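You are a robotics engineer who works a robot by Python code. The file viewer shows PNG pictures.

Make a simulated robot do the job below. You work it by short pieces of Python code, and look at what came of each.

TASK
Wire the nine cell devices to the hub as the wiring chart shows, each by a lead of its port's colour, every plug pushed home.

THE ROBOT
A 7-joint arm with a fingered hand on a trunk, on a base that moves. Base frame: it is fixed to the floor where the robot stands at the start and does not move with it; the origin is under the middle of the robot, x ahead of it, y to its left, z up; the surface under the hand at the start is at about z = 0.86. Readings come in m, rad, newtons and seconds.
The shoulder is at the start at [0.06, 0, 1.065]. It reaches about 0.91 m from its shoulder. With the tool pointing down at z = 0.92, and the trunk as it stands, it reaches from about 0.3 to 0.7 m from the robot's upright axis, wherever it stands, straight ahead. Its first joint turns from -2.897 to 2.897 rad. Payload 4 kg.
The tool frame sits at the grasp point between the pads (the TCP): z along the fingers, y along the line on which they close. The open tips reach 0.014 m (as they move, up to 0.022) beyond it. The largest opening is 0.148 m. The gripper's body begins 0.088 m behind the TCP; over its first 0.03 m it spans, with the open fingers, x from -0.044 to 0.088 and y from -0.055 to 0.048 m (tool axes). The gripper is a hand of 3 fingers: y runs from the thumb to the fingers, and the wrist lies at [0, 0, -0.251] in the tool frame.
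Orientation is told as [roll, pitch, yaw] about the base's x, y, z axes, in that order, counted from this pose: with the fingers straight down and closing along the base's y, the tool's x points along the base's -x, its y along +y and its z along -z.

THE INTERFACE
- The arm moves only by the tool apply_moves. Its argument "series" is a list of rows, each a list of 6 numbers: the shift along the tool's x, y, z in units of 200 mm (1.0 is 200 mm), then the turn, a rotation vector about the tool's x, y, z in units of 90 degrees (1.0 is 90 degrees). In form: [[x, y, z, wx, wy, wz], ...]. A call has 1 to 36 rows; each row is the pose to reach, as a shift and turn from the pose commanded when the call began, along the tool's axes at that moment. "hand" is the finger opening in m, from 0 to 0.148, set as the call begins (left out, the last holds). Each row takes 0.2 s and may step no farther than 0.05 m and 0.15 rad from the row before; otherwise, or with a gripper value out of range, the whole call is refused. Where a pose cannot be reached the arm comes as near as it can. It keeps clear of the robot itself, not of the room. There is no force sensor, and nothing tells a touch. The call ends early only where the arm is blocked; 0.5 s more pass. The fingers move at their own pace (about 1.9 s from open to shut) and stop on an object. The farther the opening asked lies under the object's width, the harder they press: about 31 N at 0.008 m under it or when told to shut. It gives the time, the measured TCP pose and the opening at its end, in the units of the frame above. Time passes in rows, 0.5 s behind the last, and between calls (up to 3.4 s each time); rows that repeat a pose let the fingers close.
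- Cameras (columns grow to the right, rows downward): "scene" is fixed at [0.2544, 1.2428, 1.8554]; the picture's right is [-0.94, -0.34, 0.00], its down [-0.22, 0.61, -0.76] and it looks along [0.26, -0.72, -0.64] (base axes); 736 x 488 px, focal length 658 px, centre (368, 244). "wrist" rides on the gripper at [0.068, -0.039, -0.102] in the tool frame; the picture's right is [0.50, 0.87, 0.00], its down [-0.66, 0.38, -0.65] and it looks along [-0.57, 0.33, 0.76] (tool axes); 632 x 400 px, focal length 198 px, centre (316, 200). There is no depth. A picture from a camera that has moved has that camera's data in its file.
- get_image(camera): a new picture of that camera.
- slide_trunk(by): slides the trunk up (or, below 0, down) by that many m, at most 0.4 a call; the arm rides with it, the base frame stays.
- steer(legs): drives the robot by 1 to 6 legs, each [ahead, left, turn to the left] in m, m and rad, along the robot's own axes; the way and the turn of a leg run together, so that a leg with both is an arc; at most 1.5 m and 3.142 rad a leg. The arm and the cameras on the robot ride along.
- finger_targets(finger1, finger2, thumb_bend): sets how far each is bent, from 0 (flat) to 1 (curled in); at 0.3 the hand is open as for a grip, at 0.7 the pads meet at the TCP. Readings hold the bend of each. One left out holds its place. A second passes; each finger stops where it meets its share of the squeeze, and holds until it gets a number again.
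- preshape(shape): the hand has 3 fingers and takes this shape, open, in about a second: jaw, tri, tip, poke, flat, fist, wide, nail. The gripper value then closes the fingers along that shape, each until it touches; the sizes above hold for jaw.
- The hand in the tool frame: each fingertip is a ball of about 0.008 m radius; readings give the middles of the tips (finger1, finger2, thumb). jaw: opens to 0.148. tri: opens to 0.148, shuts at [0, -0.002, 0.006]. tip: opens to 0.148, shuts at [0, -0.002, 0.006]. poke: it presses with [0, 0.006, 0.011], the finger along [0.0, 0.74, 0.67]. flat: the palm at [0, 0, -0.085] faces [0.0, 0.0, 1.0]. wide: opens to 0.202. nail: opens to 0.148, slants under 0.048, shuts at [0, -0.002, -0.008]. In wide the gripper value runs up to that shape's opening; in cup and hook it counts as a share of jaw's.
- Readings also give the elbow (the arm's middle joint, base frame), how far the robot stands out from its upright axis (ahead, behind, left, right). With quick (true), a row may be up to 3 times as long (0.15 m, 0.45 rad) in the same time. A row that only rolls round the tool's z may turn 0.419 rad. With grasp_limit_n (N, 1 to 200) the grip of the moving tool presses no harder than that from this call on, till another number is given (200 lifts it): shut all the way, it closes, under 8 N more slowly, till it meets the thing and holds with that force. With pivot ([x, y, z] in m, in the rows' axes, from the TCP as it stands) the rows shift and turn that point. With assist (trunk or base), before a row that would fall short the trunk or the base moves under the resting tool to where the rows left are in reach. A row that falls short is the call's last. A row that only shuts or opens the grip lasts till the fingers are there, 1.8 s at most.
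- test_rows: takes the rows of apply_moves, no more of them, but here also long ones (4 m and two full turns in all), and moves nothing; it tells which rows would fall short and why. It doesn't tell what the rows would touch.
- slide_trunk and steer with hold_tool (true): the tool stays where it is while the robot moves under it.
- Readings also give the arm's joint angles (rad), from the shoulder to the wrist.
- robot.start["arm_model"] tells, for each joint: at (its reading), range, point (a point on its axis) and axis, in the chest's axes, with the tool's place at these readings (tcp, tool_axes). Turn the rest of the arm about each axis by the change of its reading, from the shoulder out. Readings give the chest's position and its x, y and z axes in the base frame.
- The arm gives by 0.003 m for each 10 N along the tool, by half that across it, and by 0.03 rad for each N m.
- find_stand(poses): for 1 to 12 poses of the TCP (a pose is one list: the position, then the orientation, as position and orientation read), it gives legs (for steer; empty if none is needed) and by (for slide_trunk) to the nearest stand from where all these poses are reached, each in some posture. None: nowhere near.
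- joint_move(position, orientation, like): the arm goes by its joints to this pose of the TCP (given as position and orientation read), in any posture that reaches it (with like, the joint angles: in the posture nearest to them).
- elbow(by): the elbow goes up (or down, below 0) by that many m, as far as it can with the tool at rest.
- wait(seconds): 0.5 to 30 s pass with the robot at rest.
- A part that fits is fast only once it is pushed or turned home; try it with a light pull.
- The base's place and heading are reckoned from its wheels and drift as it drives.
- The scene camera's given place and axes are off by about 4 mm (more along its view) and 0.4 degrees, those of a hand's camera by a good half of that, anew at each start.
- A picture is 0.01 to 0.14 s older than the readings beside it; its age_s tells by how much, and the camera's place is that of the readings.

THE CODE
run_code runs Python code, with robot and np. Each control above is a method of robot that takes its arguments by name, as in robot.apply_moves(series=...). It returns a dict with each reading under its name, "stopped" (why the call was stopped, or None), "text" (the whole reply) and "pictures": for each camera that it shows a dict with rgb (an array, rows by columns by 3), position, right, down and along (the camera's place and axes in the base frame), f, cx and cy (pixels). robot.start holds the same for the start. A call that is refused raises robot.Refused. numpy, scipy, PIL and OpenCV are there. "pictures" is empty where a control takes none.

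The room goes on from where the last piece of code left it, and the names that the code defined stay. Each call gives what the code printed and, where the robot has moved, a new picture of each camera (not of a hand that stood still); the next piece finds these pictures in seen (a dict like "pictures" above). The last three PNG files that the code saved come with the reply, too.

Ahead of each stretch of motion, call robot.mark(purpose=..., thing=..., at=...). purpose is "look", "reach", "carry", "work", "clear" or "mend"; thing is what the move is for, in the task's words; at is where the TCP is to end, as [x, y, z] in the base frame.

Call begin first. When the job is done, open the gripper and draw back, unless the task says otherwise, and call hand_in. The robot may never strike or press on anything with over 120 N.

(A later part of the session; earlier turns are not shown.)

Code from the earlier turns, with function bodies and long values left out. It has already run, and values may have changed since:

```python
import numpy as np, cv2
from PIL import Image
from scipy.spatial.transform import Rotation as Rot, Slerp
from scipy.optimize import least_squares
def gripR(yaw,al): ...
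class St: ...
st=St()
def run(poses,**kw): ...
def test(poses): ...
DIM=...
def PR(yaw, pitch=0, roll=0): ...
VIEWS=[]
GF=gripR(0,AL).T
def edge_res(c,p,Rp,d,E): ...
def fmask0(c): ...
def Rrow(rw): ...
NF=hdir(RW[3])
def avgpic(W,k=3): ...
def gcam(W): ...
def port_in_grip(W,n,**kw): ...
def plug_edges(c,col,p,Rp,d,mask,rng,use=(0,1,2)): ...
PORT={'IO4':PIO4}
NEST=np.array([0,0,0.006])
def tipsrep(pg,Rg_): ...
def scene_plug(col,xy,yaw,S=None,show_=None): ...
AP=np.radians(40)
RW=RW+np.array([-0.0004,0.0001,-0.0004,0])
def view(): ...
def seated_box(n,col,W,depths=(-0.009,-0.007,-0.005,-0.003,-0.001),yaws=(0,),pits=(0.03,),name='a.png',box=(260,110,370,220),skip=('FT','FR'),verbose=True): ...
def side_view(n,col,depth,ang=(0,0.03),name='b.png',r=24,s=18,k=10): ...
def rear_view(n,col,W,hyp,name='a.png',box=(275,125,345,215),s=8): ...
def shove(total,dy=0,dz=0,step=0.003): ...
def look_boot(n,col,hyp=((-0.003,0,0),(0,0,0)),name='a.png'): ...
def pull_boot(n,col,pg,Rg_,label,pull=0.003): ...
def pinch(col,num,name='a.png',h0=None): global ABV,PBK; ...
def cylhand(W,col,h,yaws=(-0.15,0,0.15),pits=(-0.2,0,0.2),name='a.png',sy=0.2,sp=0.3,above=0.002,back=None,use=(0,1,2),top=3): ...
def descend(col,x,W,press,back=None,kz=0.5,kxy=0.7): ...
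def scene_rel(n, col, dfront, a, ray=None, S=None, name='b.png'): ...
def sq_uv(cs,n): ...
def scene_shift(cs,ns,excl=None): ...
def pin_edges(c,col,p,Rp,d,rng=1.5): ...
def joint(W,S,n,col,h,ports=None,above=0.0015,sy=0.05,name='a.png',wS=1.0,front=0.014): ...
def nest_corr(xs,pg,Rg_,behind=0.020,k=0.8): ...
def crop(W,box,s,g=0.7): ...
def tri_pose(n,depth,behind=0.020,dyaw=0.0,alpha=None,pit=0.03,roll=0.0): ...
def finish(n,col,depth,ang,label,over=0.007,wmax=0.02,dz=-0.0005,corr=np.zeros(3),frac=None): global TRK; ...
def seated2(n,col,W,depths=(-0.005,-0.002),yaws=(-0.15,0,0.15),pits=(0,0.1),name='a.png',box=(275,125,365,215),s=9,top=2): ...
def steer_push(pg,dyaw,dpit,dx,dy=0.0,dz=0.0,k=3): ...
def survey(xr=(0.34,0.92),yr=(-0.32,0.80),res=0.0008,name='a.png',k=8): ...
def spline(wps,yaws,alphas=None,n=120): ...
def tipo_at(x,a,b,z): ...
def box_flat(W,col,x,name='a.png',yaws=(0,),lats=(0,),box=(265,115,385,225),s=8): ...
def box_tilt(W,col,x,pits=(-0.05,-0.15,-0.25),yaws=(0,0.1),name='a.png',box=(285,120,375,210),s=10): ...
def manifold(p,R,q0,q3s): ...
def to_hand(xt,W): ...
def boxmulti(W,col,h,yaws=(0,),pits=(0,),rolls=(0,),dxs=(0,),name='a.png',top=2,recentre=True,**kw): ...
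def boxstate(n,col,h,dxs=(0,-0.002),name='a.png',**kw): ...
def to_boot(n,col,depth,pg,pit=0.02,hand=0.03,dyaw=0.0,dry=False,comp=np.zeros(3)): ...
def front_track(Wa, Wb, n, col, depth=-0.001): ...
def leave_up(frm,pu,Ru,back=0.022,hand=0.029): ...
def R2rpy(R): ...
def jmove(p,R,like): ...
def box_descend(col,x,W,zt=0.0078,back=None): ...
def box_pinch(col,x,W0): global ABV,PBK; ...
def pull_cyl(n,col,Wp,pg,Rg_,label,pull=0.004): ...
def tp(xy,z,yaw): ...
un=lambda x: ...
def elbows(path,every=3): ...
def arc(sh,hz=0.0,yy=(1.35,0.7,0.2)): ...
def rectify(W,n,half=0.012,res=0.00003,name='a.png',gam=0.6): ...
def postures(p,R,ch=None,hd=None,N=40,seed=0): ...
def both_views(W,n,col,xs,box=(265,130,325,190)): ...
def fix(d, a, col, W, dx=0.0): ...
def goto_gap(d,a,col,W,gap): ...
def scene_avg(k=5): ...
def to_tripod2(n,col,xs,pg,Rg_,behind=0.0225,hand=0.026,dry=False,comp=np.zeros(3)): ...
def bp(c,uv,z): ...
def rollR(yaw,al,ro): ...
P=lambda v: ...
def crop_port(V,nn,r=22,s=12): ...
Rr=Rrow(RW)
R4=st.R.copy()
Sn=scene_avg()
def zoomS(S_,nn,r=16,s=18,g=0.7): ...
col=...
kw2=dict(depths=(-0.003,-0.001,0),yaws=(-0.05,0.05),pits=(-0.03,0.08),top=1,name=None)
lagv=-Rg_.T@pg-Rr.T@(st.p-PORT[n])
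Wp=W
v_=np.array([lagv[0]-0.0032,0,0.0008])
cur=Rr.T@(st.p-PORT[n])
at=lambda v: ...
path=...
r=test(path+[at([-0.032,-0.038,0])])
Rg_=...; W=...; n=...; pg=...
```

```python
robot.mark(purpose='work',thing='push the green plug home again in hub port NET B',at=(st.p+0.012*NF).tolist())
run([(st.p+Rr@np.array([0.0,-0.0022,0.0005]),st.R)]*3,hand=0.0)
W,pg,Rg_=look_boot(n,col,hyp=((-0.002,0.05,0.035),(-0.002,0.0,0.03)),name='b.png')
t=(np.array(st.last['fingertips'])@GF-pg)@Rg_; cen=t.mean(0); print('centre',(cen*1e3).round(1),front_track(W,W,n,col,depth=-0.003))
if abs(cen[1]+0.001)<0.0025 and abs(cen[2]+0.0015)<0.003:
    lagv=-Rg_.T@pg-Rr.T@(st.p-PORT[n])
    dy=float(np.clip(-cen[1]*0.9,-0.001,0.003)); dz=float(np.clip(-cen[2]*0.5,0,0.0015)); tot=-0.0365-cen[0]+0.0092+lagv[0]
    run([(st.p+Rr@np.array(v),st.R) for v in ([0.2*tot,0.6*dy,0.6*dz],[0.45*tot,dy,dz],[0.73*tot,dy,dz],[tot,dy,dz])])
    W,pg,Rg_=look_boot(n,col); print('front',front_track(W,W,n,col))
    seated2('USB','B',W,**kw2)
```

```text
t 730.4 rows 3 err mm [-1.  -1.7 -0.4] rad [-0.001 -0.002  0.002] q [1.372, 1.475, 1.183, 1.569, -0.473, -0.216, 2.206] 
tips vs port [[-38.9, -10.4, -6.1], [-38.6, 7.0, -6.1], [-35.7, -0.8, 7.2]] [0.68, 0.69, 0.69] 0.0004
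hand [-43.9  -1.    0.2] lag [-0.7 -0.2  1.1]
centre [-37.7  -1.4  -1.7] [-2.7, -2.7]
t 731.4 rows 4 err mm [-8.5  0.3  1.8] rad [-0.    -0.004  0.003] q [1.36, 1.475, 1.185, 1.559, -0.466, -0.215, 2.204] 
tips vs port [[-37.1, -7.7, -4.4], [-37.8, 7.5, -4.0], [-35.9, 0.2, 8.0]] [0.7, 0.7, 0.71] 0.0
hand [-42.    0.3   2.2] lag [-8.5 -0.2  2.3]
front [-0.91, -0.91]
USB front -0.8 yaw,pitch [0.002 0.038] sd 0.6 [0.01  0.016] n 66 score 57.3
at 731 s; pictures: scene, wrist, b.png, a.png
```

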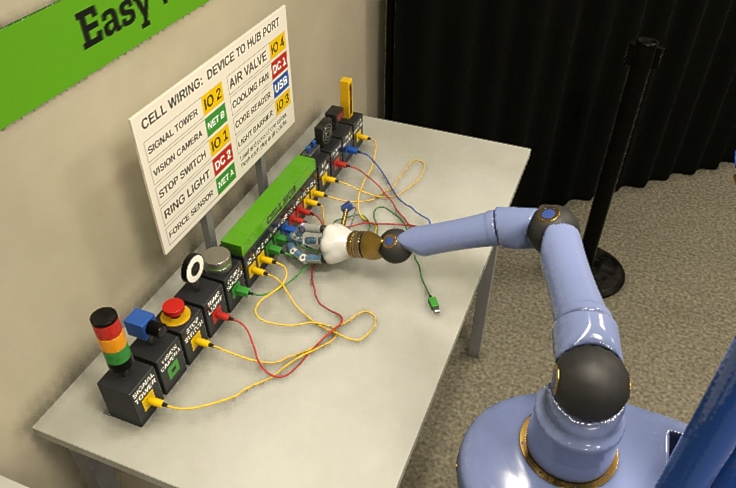

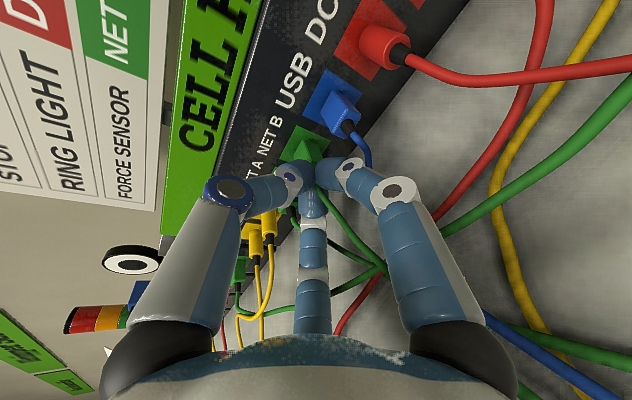

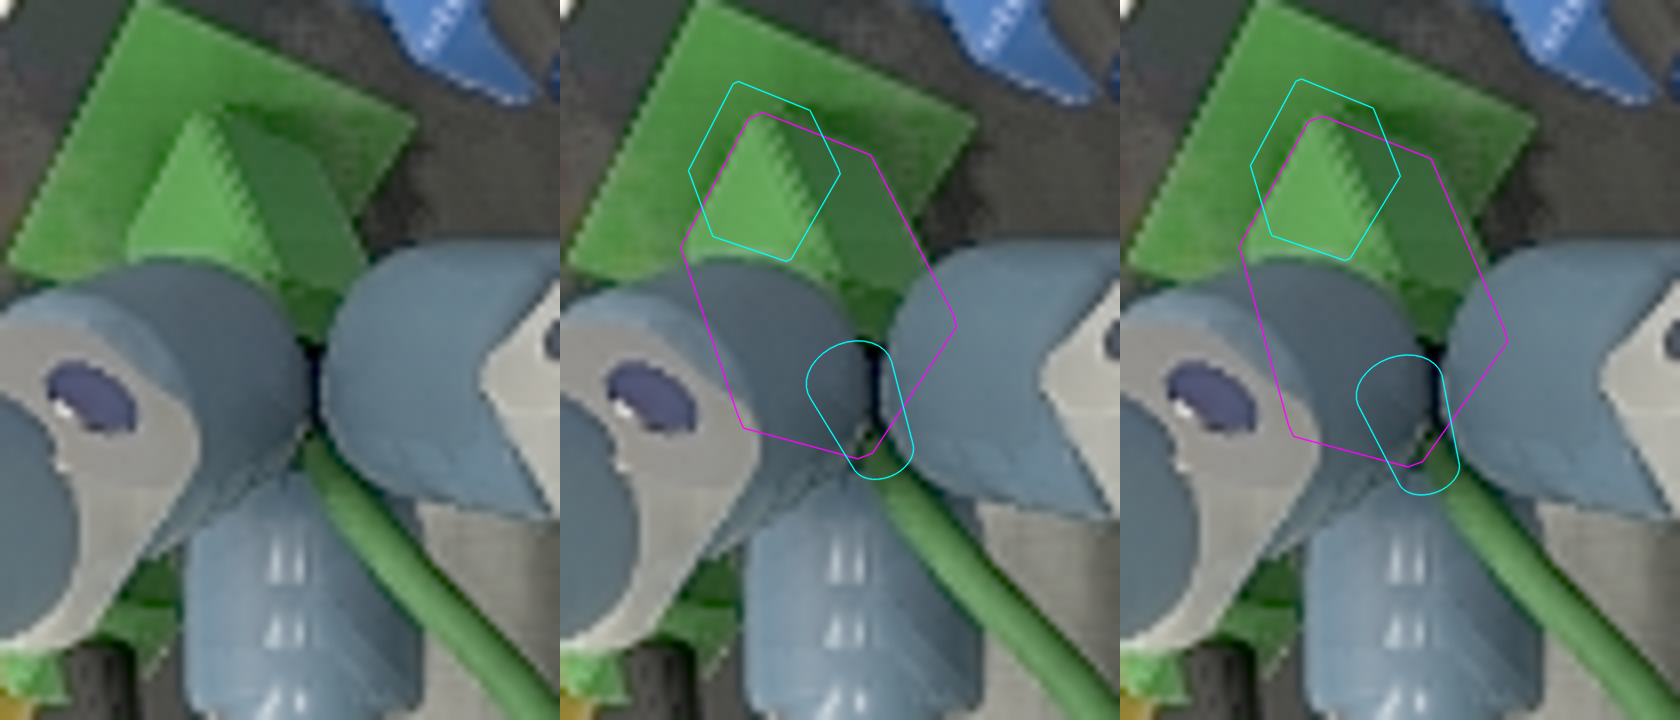

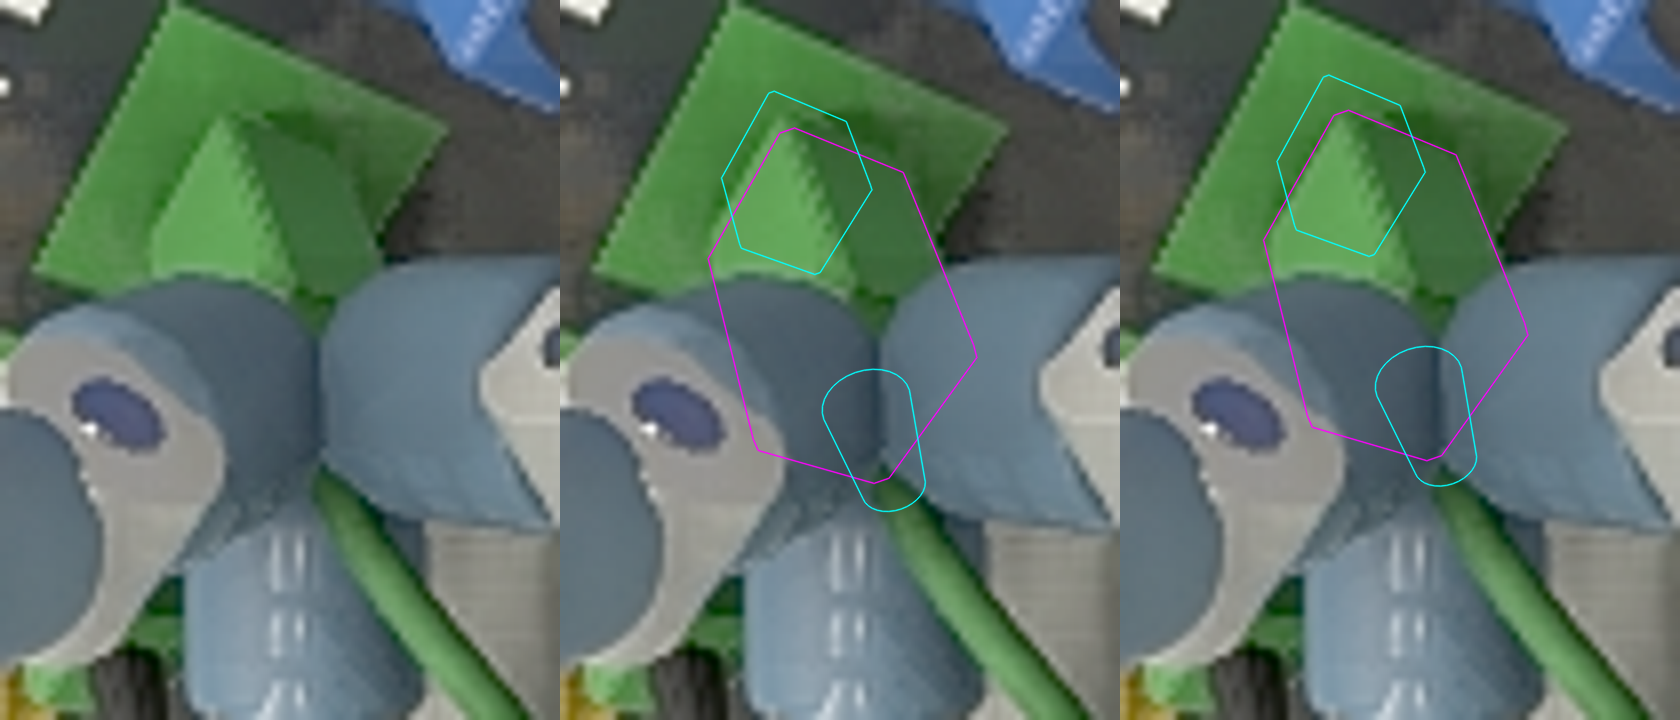

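```python
lagv=-Rg_.T@pg-Rr.T@(st.p-PORT[n]); Wp=W
robot.mark(purpose='work',thing='light pull on the green plug in hub port NET B',at=(st.p-0.0115*NF).tolist())
v_=np.array([lagv[0]-0.003,0,0.0006])
run([(st.p+Rr@(v_*t),st.R) for t in(0.55,1)])
W,pg,Rg_=look_boot(n,col); print('front',front_track(Wp,W,n,col)); seated2('USB','B',W,**kw2)
S=survey(xr=(0.38,0.92),yr=(-0.15,0.75),res=0.00065,name='b.png')
```

```text
t 732.3 rows 2 err mm [ 2.  -0.5  0.7] rad [-0.001 -0.006  0.001] q [1.365, 1.461, 1.169, 1.573, -0.513, -0.232, 2.264] 
tips vs port [[-37.8, -7.4, -4.9], [-37.4, 7.8, -2.7], [-34.8, 0.7, 7.4]] [0.69, 0.7, 0.7] 0.0
hand [-42.7   0.6   1.7] lag [2.3 0.1 1.2]
front [-0.91, -1.2]
USB front -0.9 yaw,pitch [-0.001  0.045] sd 0.6 [0.01  0.016] n 62 score 55.0
at 732 s; pictures: scene, wrist, a.png, b.png
```

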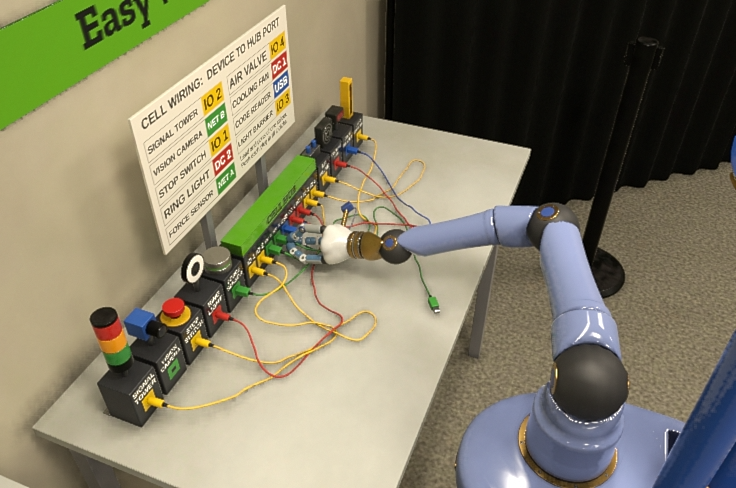

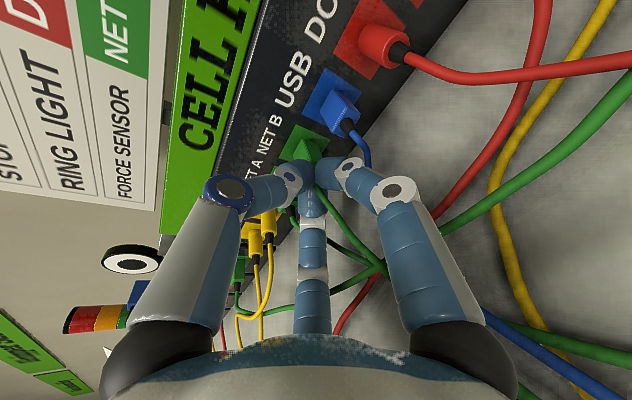

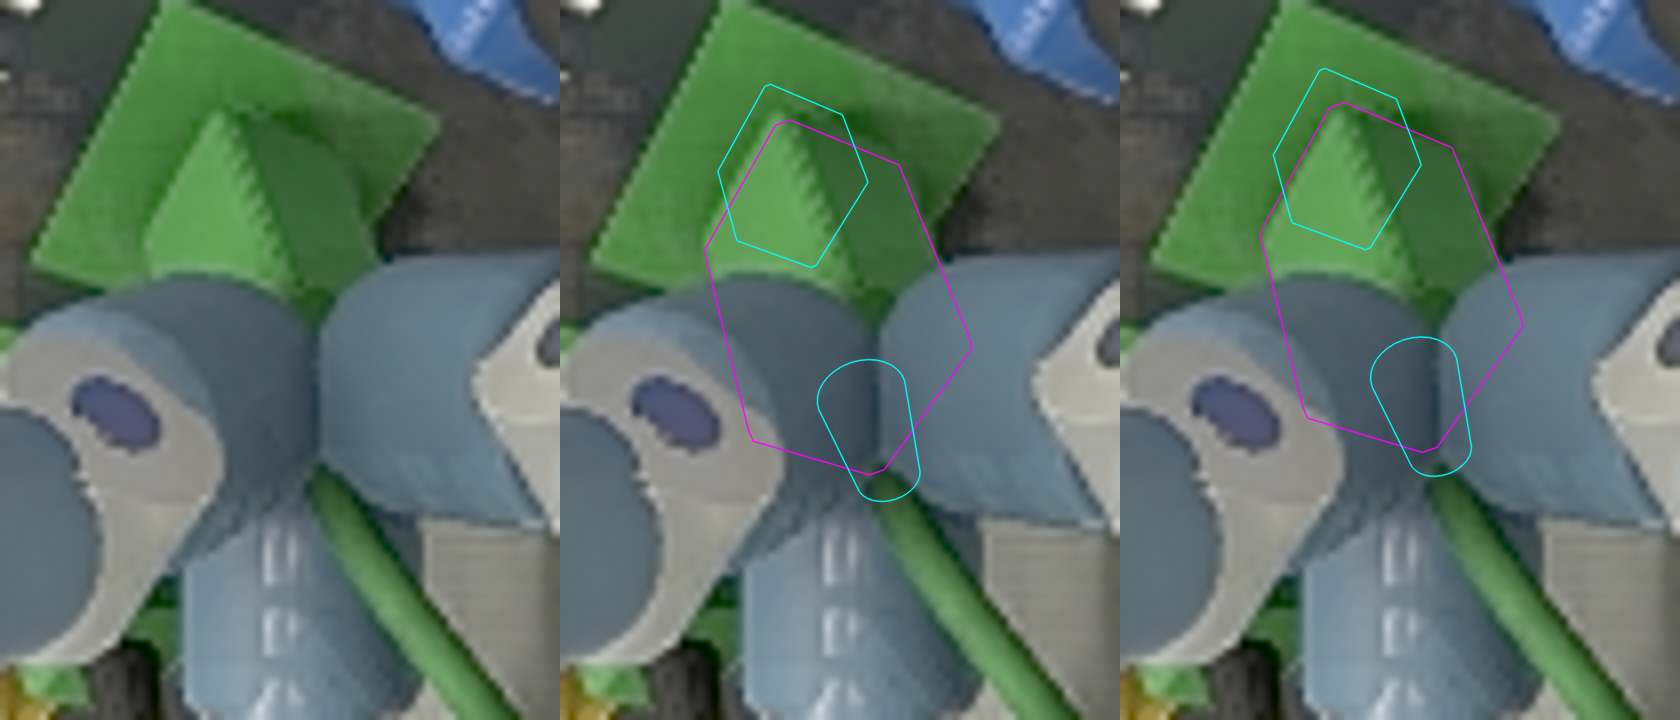

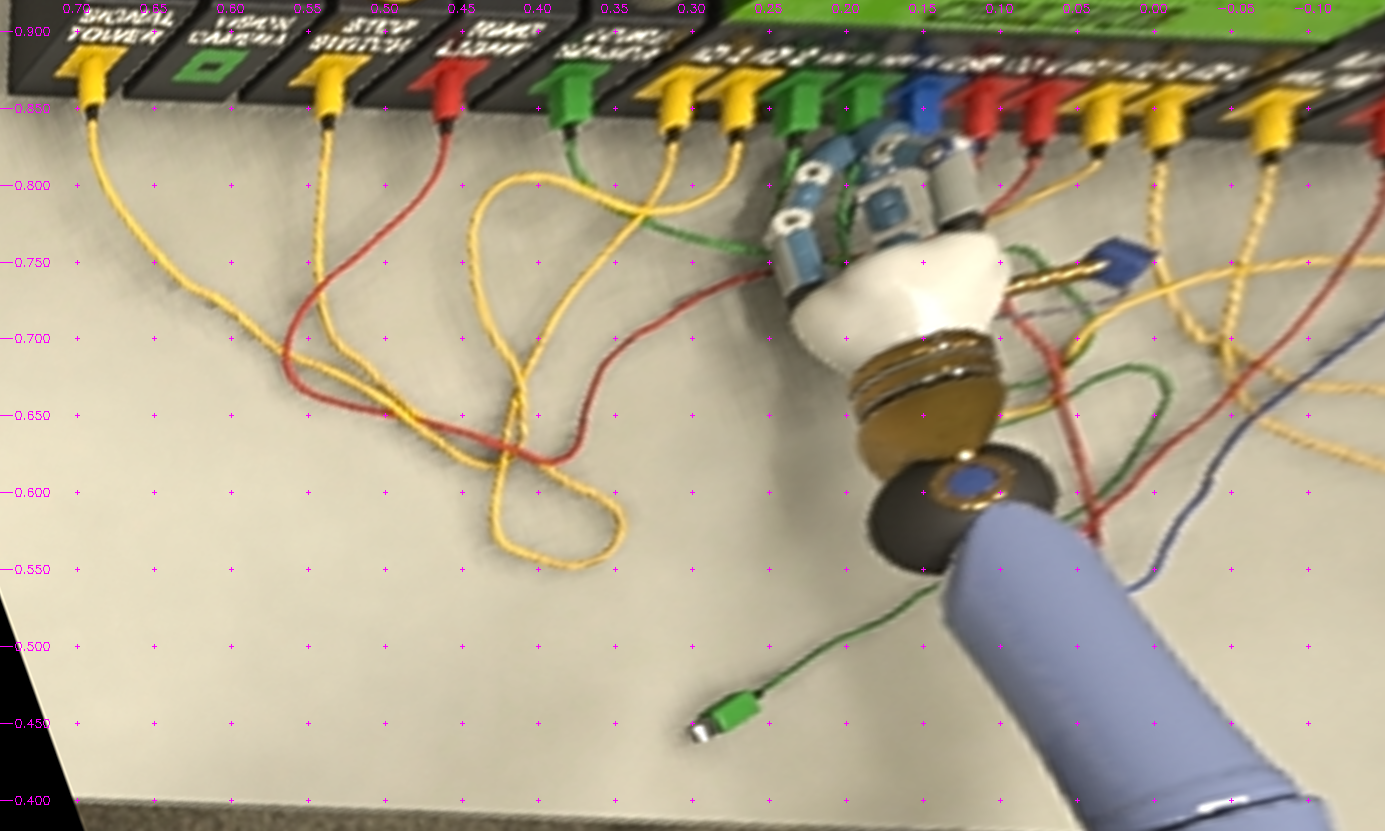

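```python
xg=scene_plug('G',[0.452,0.284],2.15,S=S)+np.array([0.004,0.003,0])
cur=Rr.T@(st.p-PORT[n]); at=lambda v,R=R4:(PORT['NETB']+Rr@np.array(v),R)
Rv=gripR(RW[3]+0.08,AP); sl=Slerp([0,1],Rot.from_matrix([R4,Rv])); s_=lambda t:sl(t).as_matrix()
path=[at(cur+[-0.0003,0,0]),at(cur+[-0.002,0,0.0005]),at([-0.051,0.0005,0.009]),at([-0.055,0.002,0.024],s_(0.1)),at([-0.056,0.012,0.036],s_(0.32)),at([-0.055,0.028,0.043],s_(0.55)),at([-0.054,0.046,0.046],s_(0.78)),at([-0.054,0.058,0.047],s_(0.95)),at([-0.054,0.062,0.047],Rv)]
r=test(path)
if 'every row is in reach' in r['text']:
    robot.mark(purpose='clear',thing='plug in hub port NET B',at=path[-1][0].tolist())
    run(path,hand=0.029)
    W=view(); avgpic(W,4); Wrow=W
    for nn,cc in (('IO1','Y'),('IO2','Y'),('NETA','G'),('NETB','G'),('USB','B'),('DC1','R'),('DC2','R')):
        try: seated2(nn,cc,W,**kw2)
        except Exception as e: print(nn,'no fit')
    Image.fromarray((255*(W['rgb']/255.)**0.75).astype(np.uint8)).crop((230,0,470,240)).resize((1200,1200),Image.BICUBIC).save('a.png')
```

```text
scene plug [0.4493 0.2928 2.0499] 0.179
every row is in reach
fingertips at the last pose, as now bent (base frame): [[0.792, 0.292, 0.94], [0.793, 0.307, 0.942], [0.801, 0.3, 0.948]]
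t 735.1 rows 9 err mm [-1.6 -0.6 -0.4] rad [ 0.004  0.001 -0.003] q [0.871, 0.817, 0.586, 1.419, -0.077, 0.396, 2.585] 
IO1 front 0.4 yaw,pitch [-0.05   0.042] sd 0.7 [0.099 0.118] n 30 score 27.2
IO2 front -0.0 yaw,pitch [-0.01  -0.023] sd 0.7 [0.054 0.093] n 62 score 51.3
NETA front -0.5 yaw,pitch [-0.059  0.202] sd 0.2 [0.013 0.036] n 78 score 54.7
NETB front -0.2 yaw,pitch [0.009 0.161] sd 0.2 [0.006 0.035] n 93 score 67.4
USB front -1.0 yaw,pitch [0.011 0.011] sd 0.3 [0.011 0.047] n 46 score 36.2
DC1 no fit
DC2 front -2.7 yaw,pitch [ 0.508 -0.044] sd 0.7 [0.083 0.098] n 12 score 5.4
at 735 s; pictures: scene, wrist, a.png
```

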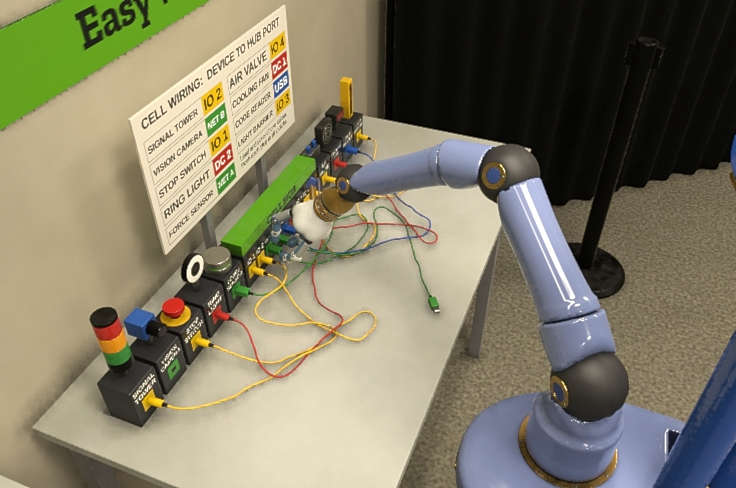

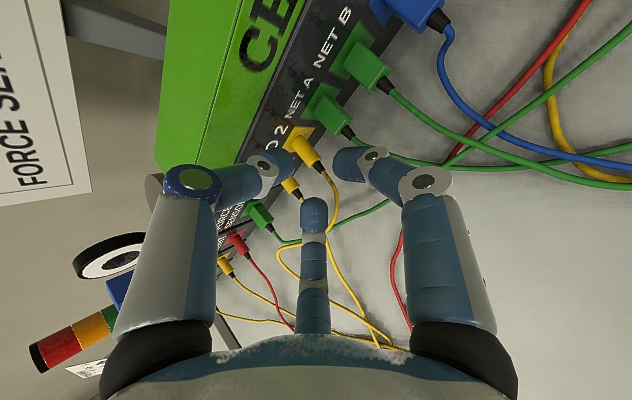

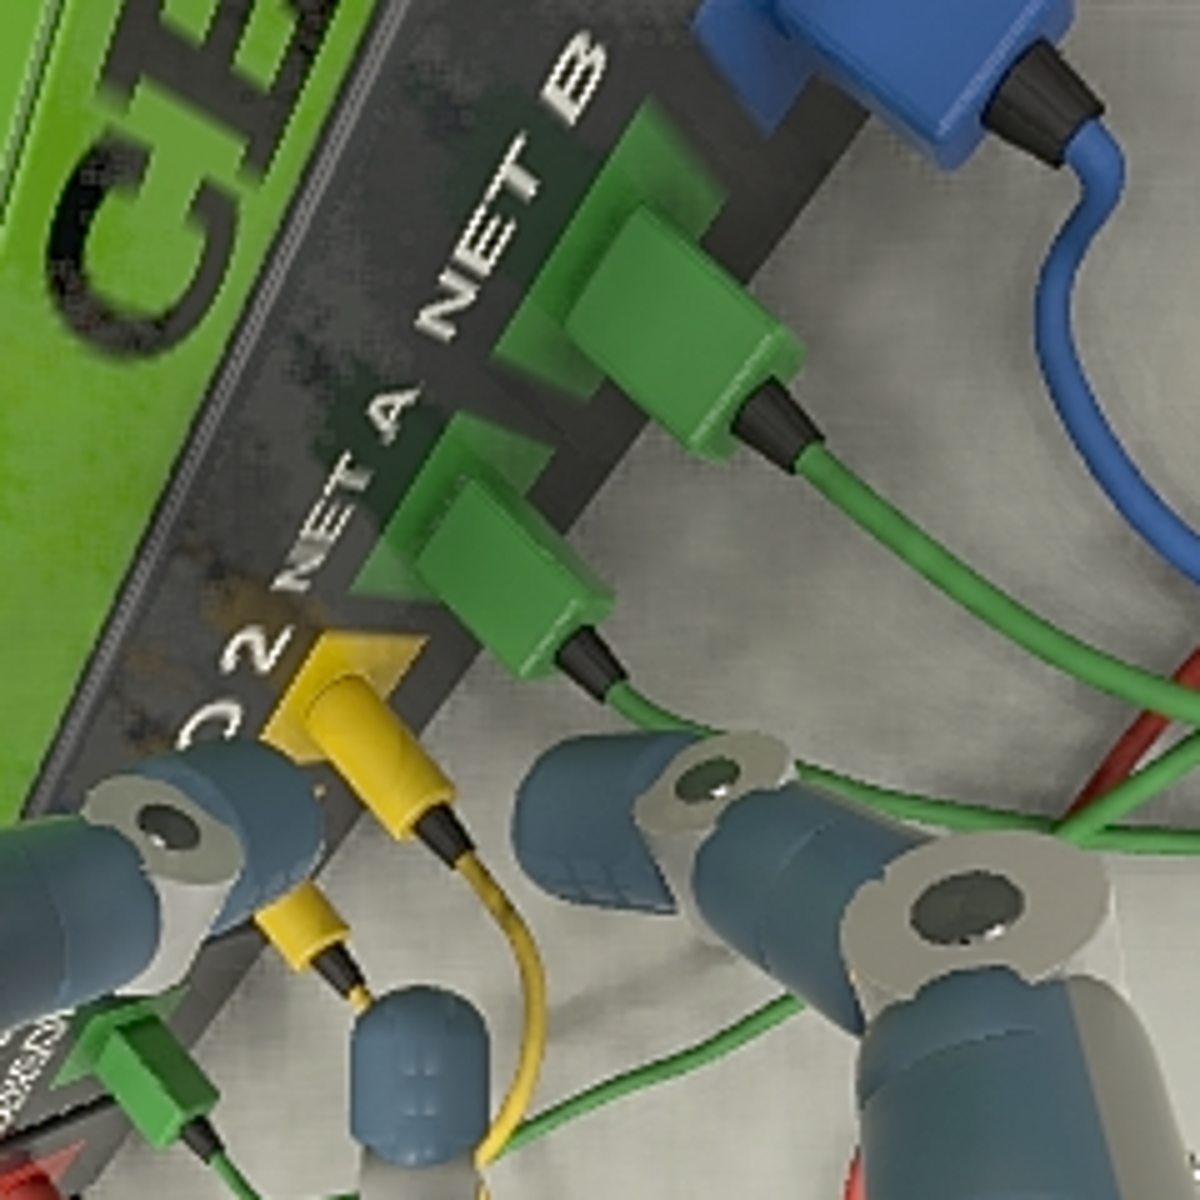

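```python
def seated3(n,col,W,p0=0.03,sp=0.015,depths=(-0.002,-0.0005),yaws=(-0.05,0.05),tag=''):
    pg,Rg_,x,og=port_in_grip(W,n,verbose=False); c=gcam(W); m=fmask0(c); d=DIM[col]; out=[]
    un=lambda x:(pg+Rg_@(PR(x[1],x[2])@np.array([x[0],0,0])+[0,x[3],x[4]]),Rg_@PR(x[1],x[2]),d)
    for d0 in depths:
     for y0 in yaws:
        x=np.array([d0,y0,p0,0,0])
        for rng in(2.5,1.8,1.3):
            E=plug_edges(c,col,*un(x),m,rng,(0,2)); w=np.ones(len(E))
            if len(E)<8: break
            for it in range(2):
                s_=least_squares(lambda x:np.r_[w*edge_res(c,*un(x),E)/0.7,x[1]/0.2,(x[2]-p0)/sp,x[3:]/0.0003],x,x_scale=[1e-3,.03,.03,1e-3,1e-3]); x=s_.x; w=1/np.sqrt(1+(edge_res(c,*un(x),E)/0.4)**2)
        if len(E)>=8: out.append((np.exp(-(edge_res(c,*un(x),E)/0.5)**2).sum(),x,E,np.sqrt(np.diag(np.linalg.inv(s_.jac.T@s_.jac)))))
    if not out: print(tag,n,'no fit'); return
    sc,x,E,sd=max(out,key=lambda b:b[0]); v=Rg_.T@(np.array(c['position'])-pg)
    print(tag,n,'front %.2f sd %.2f'%(x[0]*1e3,sd[0]*1e3),'yaw,pitch',x[1:3].round(3),'n',len(E),'score %.0f'%sc,'cam',(v*1e3).round(0)); return x
for i in (326,328,330,367): seated3('NETA','G',VIEWS[i],tag=i)
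for i in (311,312): seated3('force','G',VIEWS[i],tag=i)
seated3('NETA','G',Wrow,tag='now'); seated3('NETB','G',Wrow,tag='now'); seated3('force','G',Wrow,tag='now'); seated3('USB','B',Wrow,tag='now')
Image.fromarray(np.hstack([crop_port(VIEWS[326],'NETA',20,11),crop_port(Wrow,'NETA',20,11),crop_port(Wrow,'NETB',20,11)])).save('a.png')
S3_=scene_avg(); Image.fromarray(np.hstack([zoomS(Sn,'NETA',18,16),zoomS(S3_,'NETA',18,16),zoomS(S3_,'force',18,16)])).save('b.png')
```

```text
326 NETA front -0.87 sd 0.20 yaw,pitch [0.003 0.034] n 95 score 71 cam [-71. -28. 109.]
328 NETA front -0.95 sd 0.17 yaw,pitch [0.004 0.038] n 101 score 71 cam [-56. -26. 111.]
330 NETA front -1.15 sd 0.16 yaw,pitch [0.004 0.037] n 100 score 76 cam [-54. -26. 112.]
367 NETA front -0.82 sd 0.30 yaw,pitch [0.006 0.031] n 52 score 36 cam [-89. -85. 133.]
311 force front -0.76 sd 0.21 yaw,pitch [0.053 0.024] n 124 score 58 cam [-87.  11. 106.]
312 force front -0.90 sd 0.13 yaw,pitch [0.068 0.049] n 143 score 81 cam [-65.   9. 105.]
now NETA front -1.53 sd 0.27 yaw,pitch [-0.012  0.032] n 76 score 54 cam [-86. -44. 147.]
now NETB front -0.93 sd 0.22 yaw,pitch [0.012 0.033] n 90 score 65 cam [-86.  -6. 147.]
now force front -0.94 sd 0.34 yaw,pitch [0.024 0.029] n 51 score 42 cam [ -85. -188.  146.]
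now USB front -0.89 sd 0.18 yaw,pitch [0.014 0.028] n 46 score 34 cam [-86.  32. 147.]
at 735 s; pictures: a.png, b.png
```

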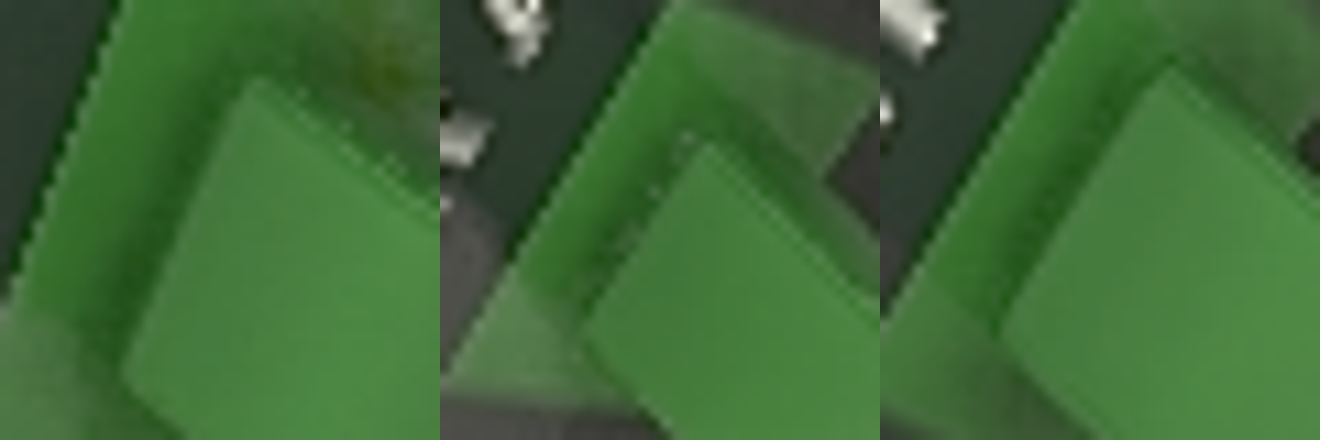

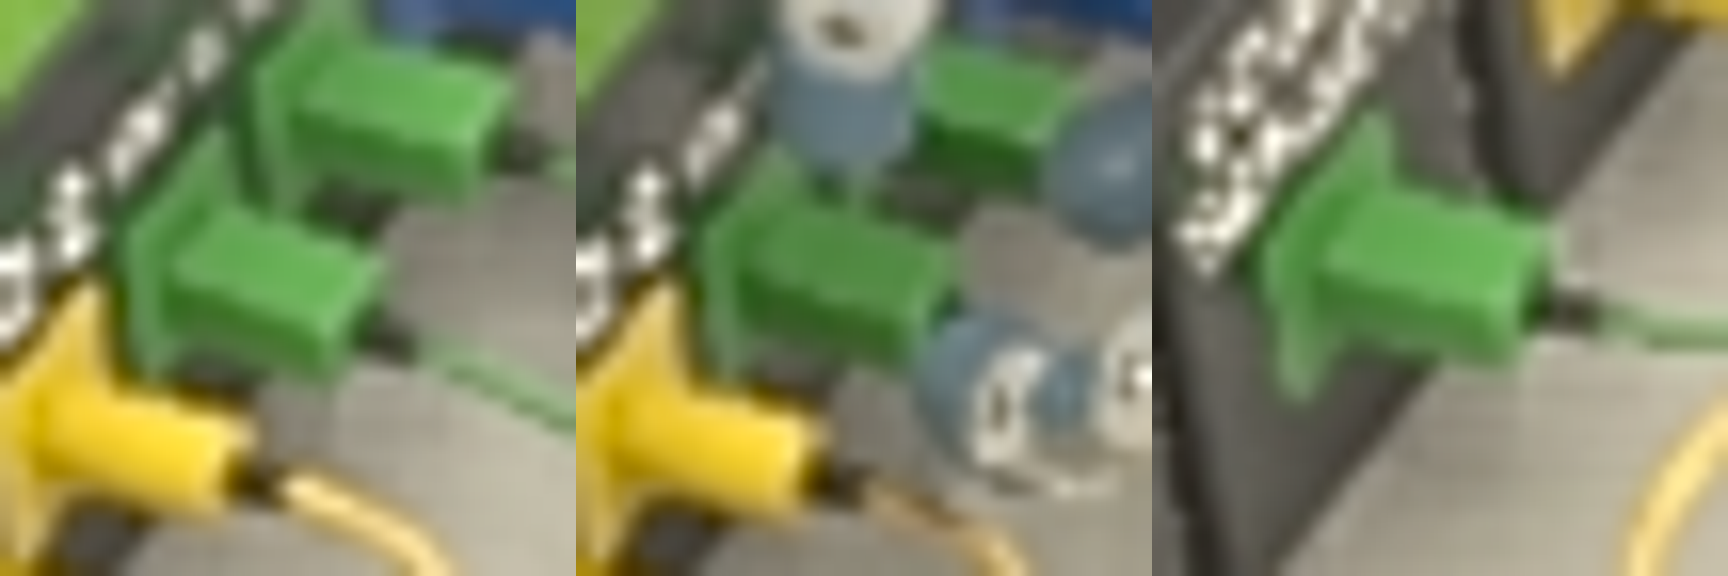

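```python
n='NETA'
at=lambda v,R=R4:(PORT['NETA']+Rr@np.array(v),R); print((Rr.T@(st.p-PORT[n])*1e3).round(1))
sl=Slerp([0,1],Rot.from_matrix([st.R,R4])); s_=lambda t:sl(t).as_matrix()
path=[at([-0.055,0.020,0.044],s_(0.15)),at([-0.056,0.013,0.039],s_(0.37)),at([-0.056,0.007,0.032],s_(0.59)),at([-0.055,0.003,0.024],s_(0.80)),at([-0.053,0.0015,0.014],s_(0.97)),at([-0.050,0.0012,0.004]),at([-0.046,0.0012,-0.0008]),at([-0.0432,0.0012,-0.0018])]
r=test(path+[at([-0.031,0,0])])
if 'every row is in reach' in r['text']:
    robot.mark(purpose='mend',thing='boot of the green plug in hub port NET A, 0.7 mm proud',at=path[-1][0].tolist())
    run(path,hand=0.021)
    W=view(); xs,pg,Rg_=seated2(n,col,W,depths=(-0.003,-0.001),yaws=(-0.05,0.0,0.05),pits=(0,0.1),top=2,box=(250,80,400,230),s=6); tipsrep(pg,Rg_)
    print('nest',(Rg_.T@(GF.T@NEST-pg)*1e3).round(1),'lag',((-Rg_.T@pg-Rrow(RW).T@(st.p-PORT[n]))*1e3).round(1),front_track(W,W,n,col,depth=-0.002))
    seated2('NETB','G',W,**kw2); seated2('USB','B',W,**kw2)
```

```text
[-54.  24.  47.]
every row is in reach
fingertips at the last pose, as now bent (base frame): [[0.816, 0.256, 0.889], [0.817, 0.295, 0.888], [0.826, 0.275, 0.922]]
t 737.1 rows 8 err mm [-0.4 -1.8  0.2] rad [-0.001 -0.002 -0.005] q [1.307, 1.379, 1.087, 1.672, -0.454, -0.372, 2.302] 
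NETA front -1.1 yaw,pitch [0.007 0.033] sd 0.7 [0.019 0.019] n 49 score 41.4
NETA front -1.1 yaw,pitch [0.007 0.032] sd 0.7 [0.02  0.019] n 49 score 41.1
tips vs port [[-39.8, -16.5, -10.7], [-40.0, 16.2, -11.8], [-33.0, 0.4, 16.0]] [0.64, 0.64, 0.65] 0.0201
nest [-37.2   0.2  -2.6] lag [ 0.2 -0.9  0.8] [-2.01, -2.01]
NETB front -0.6 yaw,pitch [ 0.013 -0.004] sd 0.6 [0.009 0.015] n 70 score 64.1
USB front -0.3 yaw,pitch [0.012 0.053] sd 0.5 [0.006 0.011] n 96 score 77.0
at 737 s; pictures: scene, wrist, a.png
```

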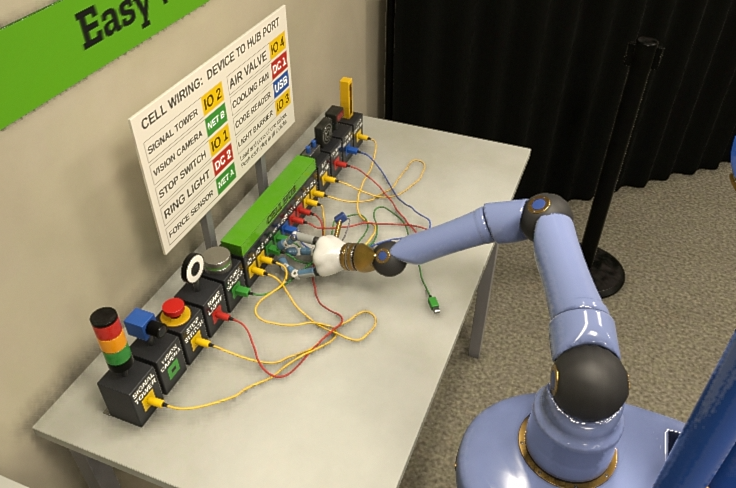

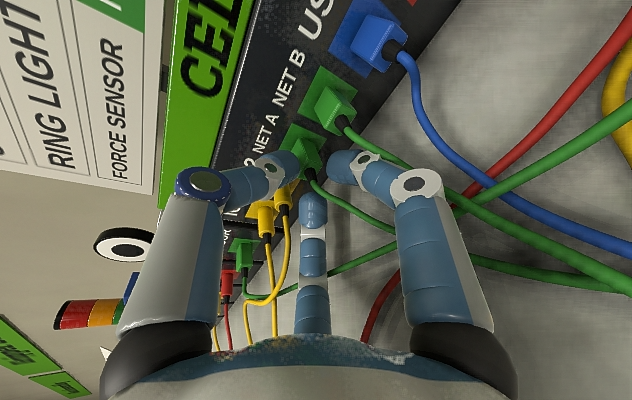

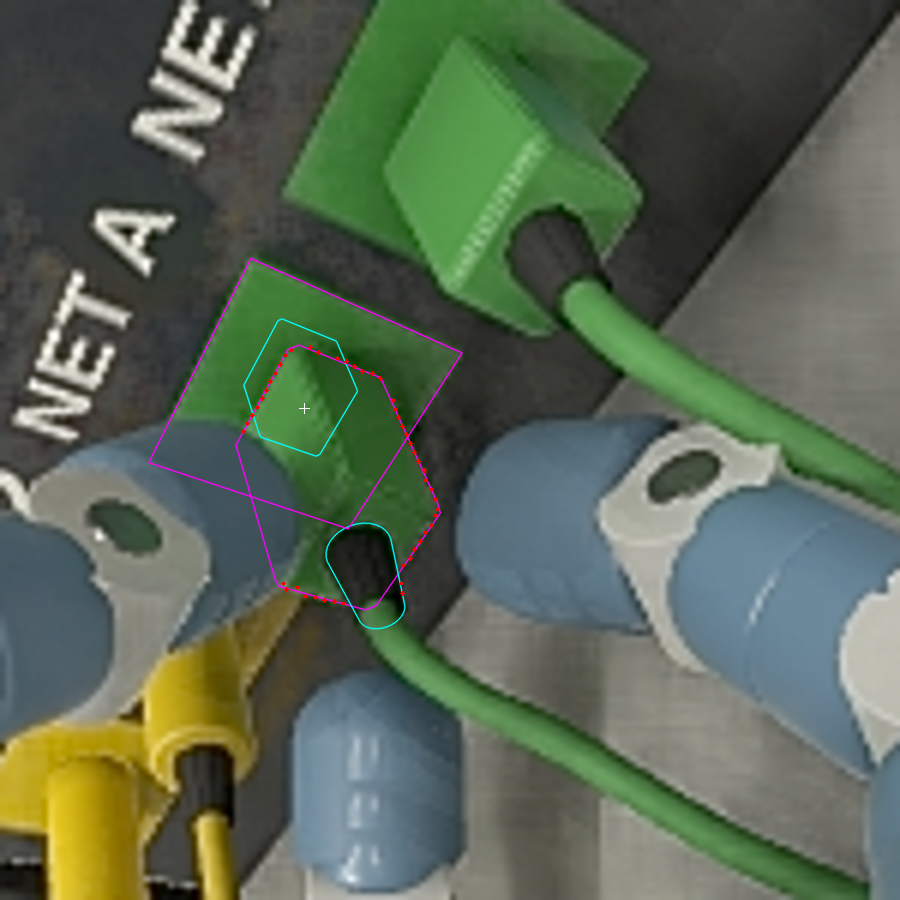

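```python
robot.mark(purpose='work',thing='push the green plug home again in hub port NET A',at=(st.p+0.010*NF).tolist())
run([(st.p+Rr@np.array([-0.0012,0,0.0008]),st.R)]*3,hand=0.0)
W,pg,Rg_=look_boot(n,col,hyp=((-0.001,0.0,0.03),),name='b.png')
t=(np.array(st.last['fingertips'])@GF-pg)@Rg_; cen=t.mean(0); print('centre',(cen*1e3).round(1),front_track(W,W,n,col,depth=-0.002))
if abs(cen[1])<0.0025 and abs(cen[2]+0.001)<0.003:
    lagv=-Rg_.T@pg-Rr.T@(st.p-PORT[n])
    dy=float(np.clip(-cen[1]*0.9,-0.002,0.002)); dz=float(np.clip(-cen[2]*0.5,0,0.0015)); tot=-0.0365-cen[0]+0.009+lagv[0]
    run([(st.p+Rr@np.array(v),st.R) for v in ([0.2*tot,0.6*dy,0.6*dz],[0.45*tot,dy,dz],[0.73*tot,dy,dz],[tot,dy,dz])])
    W,pg,Rg_=look_boot(n,col); f=front_track(W,W,n,col); print('front',f)
    if f[0]>-1.3:
        lagv=-Rg_.T@pg-Rr.T@(st.p-PORT[n]); Wp=W
        robot.mark(purpose='work',thing='light pull on the green plug in hub port NET A',at=(st.p-0.012*NF).tolist())
        v_=np.array([lagv[0]-0.0033,0,0.0006]); run([(st.p+Rr@(v_*t),st.R) for t in(0.55,1)])
        W,pg,Rg_=look_boot(n,col); print('front',front_track(Wp,W,n,col))
    seated2('NETB','G',W,**kw2)
```

```text
t 738.2 rows 3 err mm [-0.6 -0.2 -1.6] rad [-0.003 -0.004 -0.004] q [1.311, 1.377, 1.087, 1.674, -0.456, -0.372, 2.304] 
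tips vs port [[-38.7, -7.8, -6.0], [-38.6, 8.4, -6.7], [-34.3, -0.2, 7.7]] [0.69, 0.69, 0.7] 0.0
hand [-44.1   0.   -0.6] lag [ 0.3 -1.2  0.4]
centre [-37.2   0.2  -1.7] [-2.47, -2.47]
t 739.2 rows 4 err mm [-7.2 -1.   1.2] rad [-0.003 -0.009 -0.005] q [1.302, 1.381, 1.093, 1.66, -0.452, -0.365, 2.302] 
tips vs port [[-37.7, -6.4, -1.7], [-37.6, 6.5, -4.4], [-35.3, -0.1, 7.9]] [0.71, 0.7, 0.71] 0.0006
hand [-41.7  -0.3   2.7] lag [-7.4 -1.4  2.8]
front [-0.59, -0.59]
t 739.9 rows 2 err mm [ 1.7 -1.1  0.5] rad [-0.003 -0.011 -0.007] q [1.312, 1.379, 1.093, 1.677, -0.452, -0.375, 2.297] 
tips vs port [[-39.5, -6.5, -1.1], [-38.9, 6.8, -5.2], [-35.3, 0.5, 7.1]] [0.71, 0.7, 0.7] 0.0001
hand [-43.1   0.    1.9] lag [ 1.9 -1.1  1.5]
front [-0.59, -0.86]
NETB front -0.7 yaw,pitch [ 0.009 -0.002] sd 0.6 [0.009 0.015] n 70 score 61.9
at 740 s; pictures: scene, wrist, b.png, a.png
```

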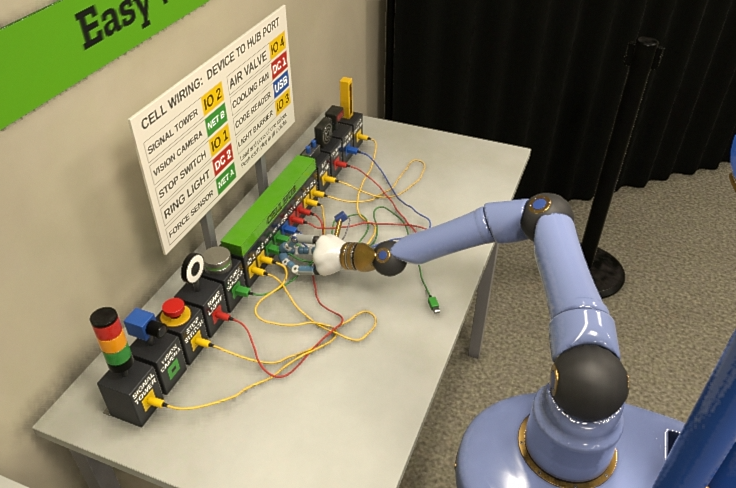

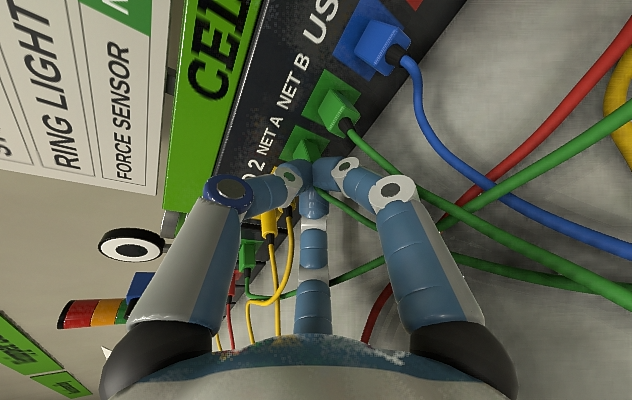

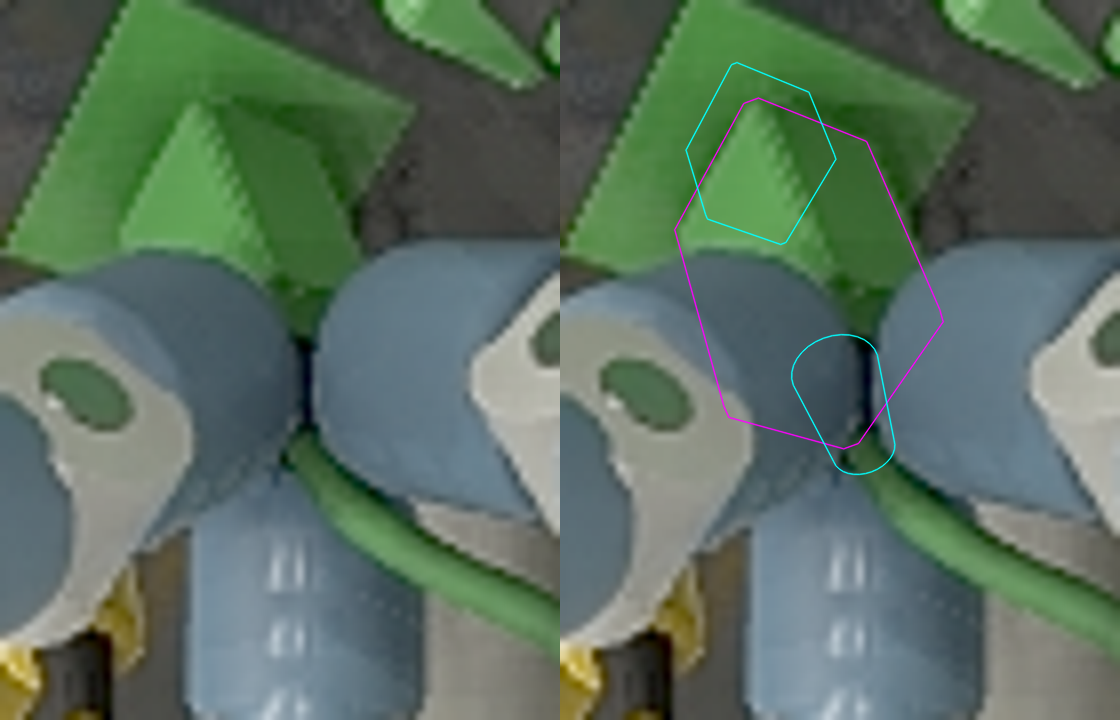

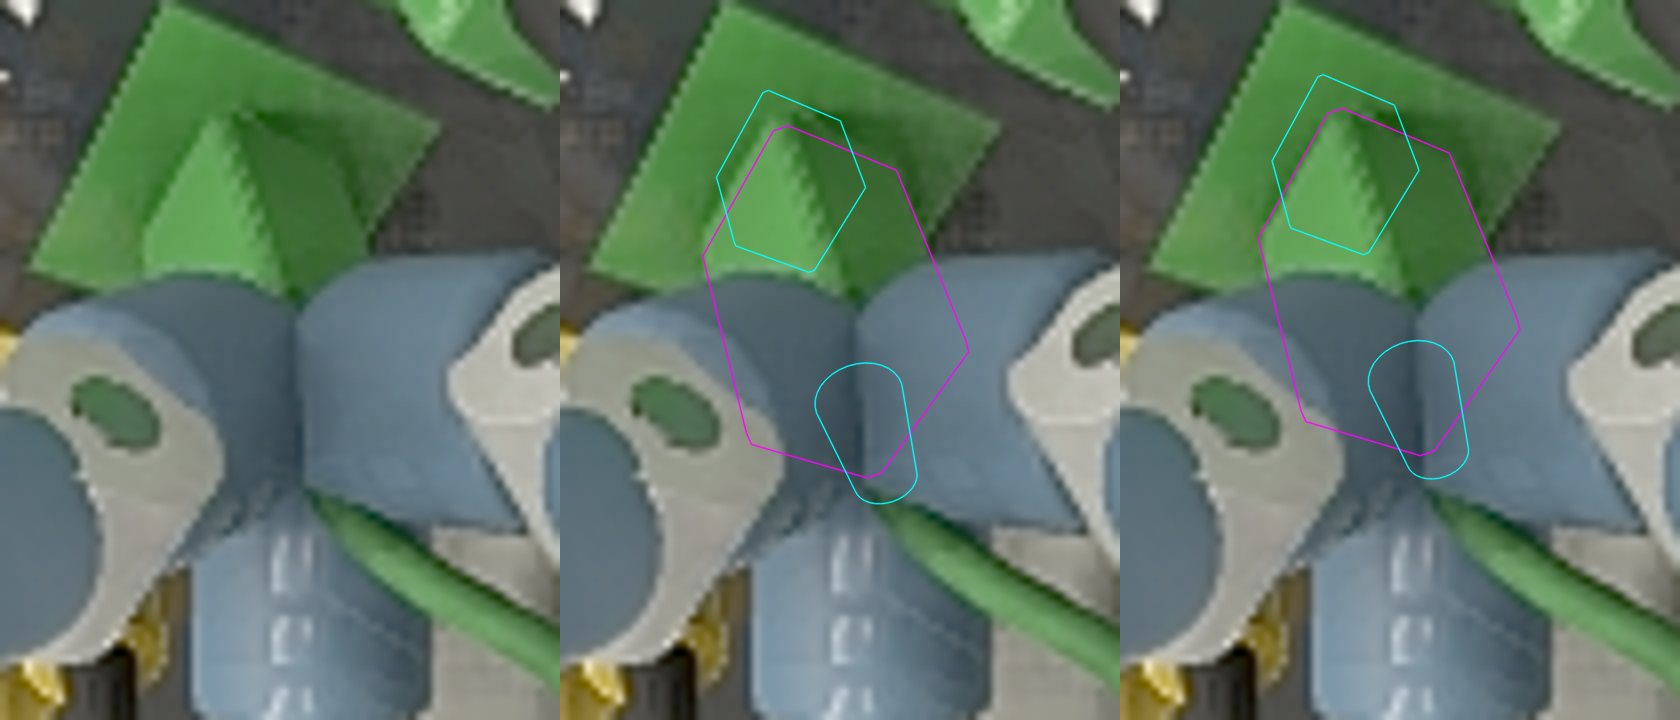

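```python
cur=Rr.T@(st.p-PORT[n]); print((cur*1e3).round(1))
sl=Slerp([0,1],Rot.from_matrix([R4,Rv])); s_=lambda t:sl(t).as_matrix()
path=[at(cur+[0.0005,0,0]),at(cur+[-0.001,0,0.002]),at([-0.050,0.0008,0.010]),at([-0.054,0.002,0.024],s_(0.1)),at([-0.055,0.007,0.034],s_(0.32)),at([-0.054,0.015,0.040],s_(0.55)),at([-0.053,0.024,0.042],s_(0.78)),at([-0.052,0.031,0.042],s_(0.95)),at([-0.052,0.034,0.042],Rv)]
r=test(path)
if 'every row is in reach' in r['text']:
    robot.mark(purpose='clear',thing='plug in hub port NET A',at=path[-1][0].tolist())
    run(path,hand=0.018)
    W=view(); avgpic(W,4); Wrow2=W
    for nn,cc in (('IO1','Y'),('IO2','Y'),('NETA','G'),('NETB','G'),('force','G')): seated3(nn,cc,W,tag='now')
    Image.fromarray(np.hstack([crop_port(W,'IO2',20,11),crop_port(W,'NETA',20,11),crop_port(W,'NETB',20,11)])).save('a.png')
```

```text
[-45.    1.1   0.4]
every row is in reach
fingertips at the last pose, as now bent (base frame): [[0.796, 0.303, 0.938], [0.794, 0.317, 0.935], [0.803, 0.31, 0.943]]
t 742.8 rows 9 err mm [-0.8  0.5 -0.1] rad [-0.     0.003 -0.004] q [0.84, 0.812, 0.562, 1.431, -0.07, 0.379, 2.597] 
now IO1 front -0.14 sd 0.52 yaw,pitch [-0.039  0.03 ] n 20 score 18 cam [ -82. -110.  142.]
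now IO2 front 0.08 sd 0.30 yaw,pitch [-0.042  0.03 ] n 59 score 49 cam [-83. -72. 143.]
now NETA front -0.74 sd 0.23 yaw,pitch [-0.019  0.032] n 81 score 54 cam [-83. -34. 143.]
now NETB front -0.88 sd 0.20 yaw,pitch [0.014 0.035] n 105 score 67 cam [-83.   4. 143.]
now force front -1.15 sd 0.32 yaw,pitch [0.032 0.03 ] n 53 score 43 cam [ -81. -177.  142.]
at 743 s; pictures: scene, wrist, a.png
```

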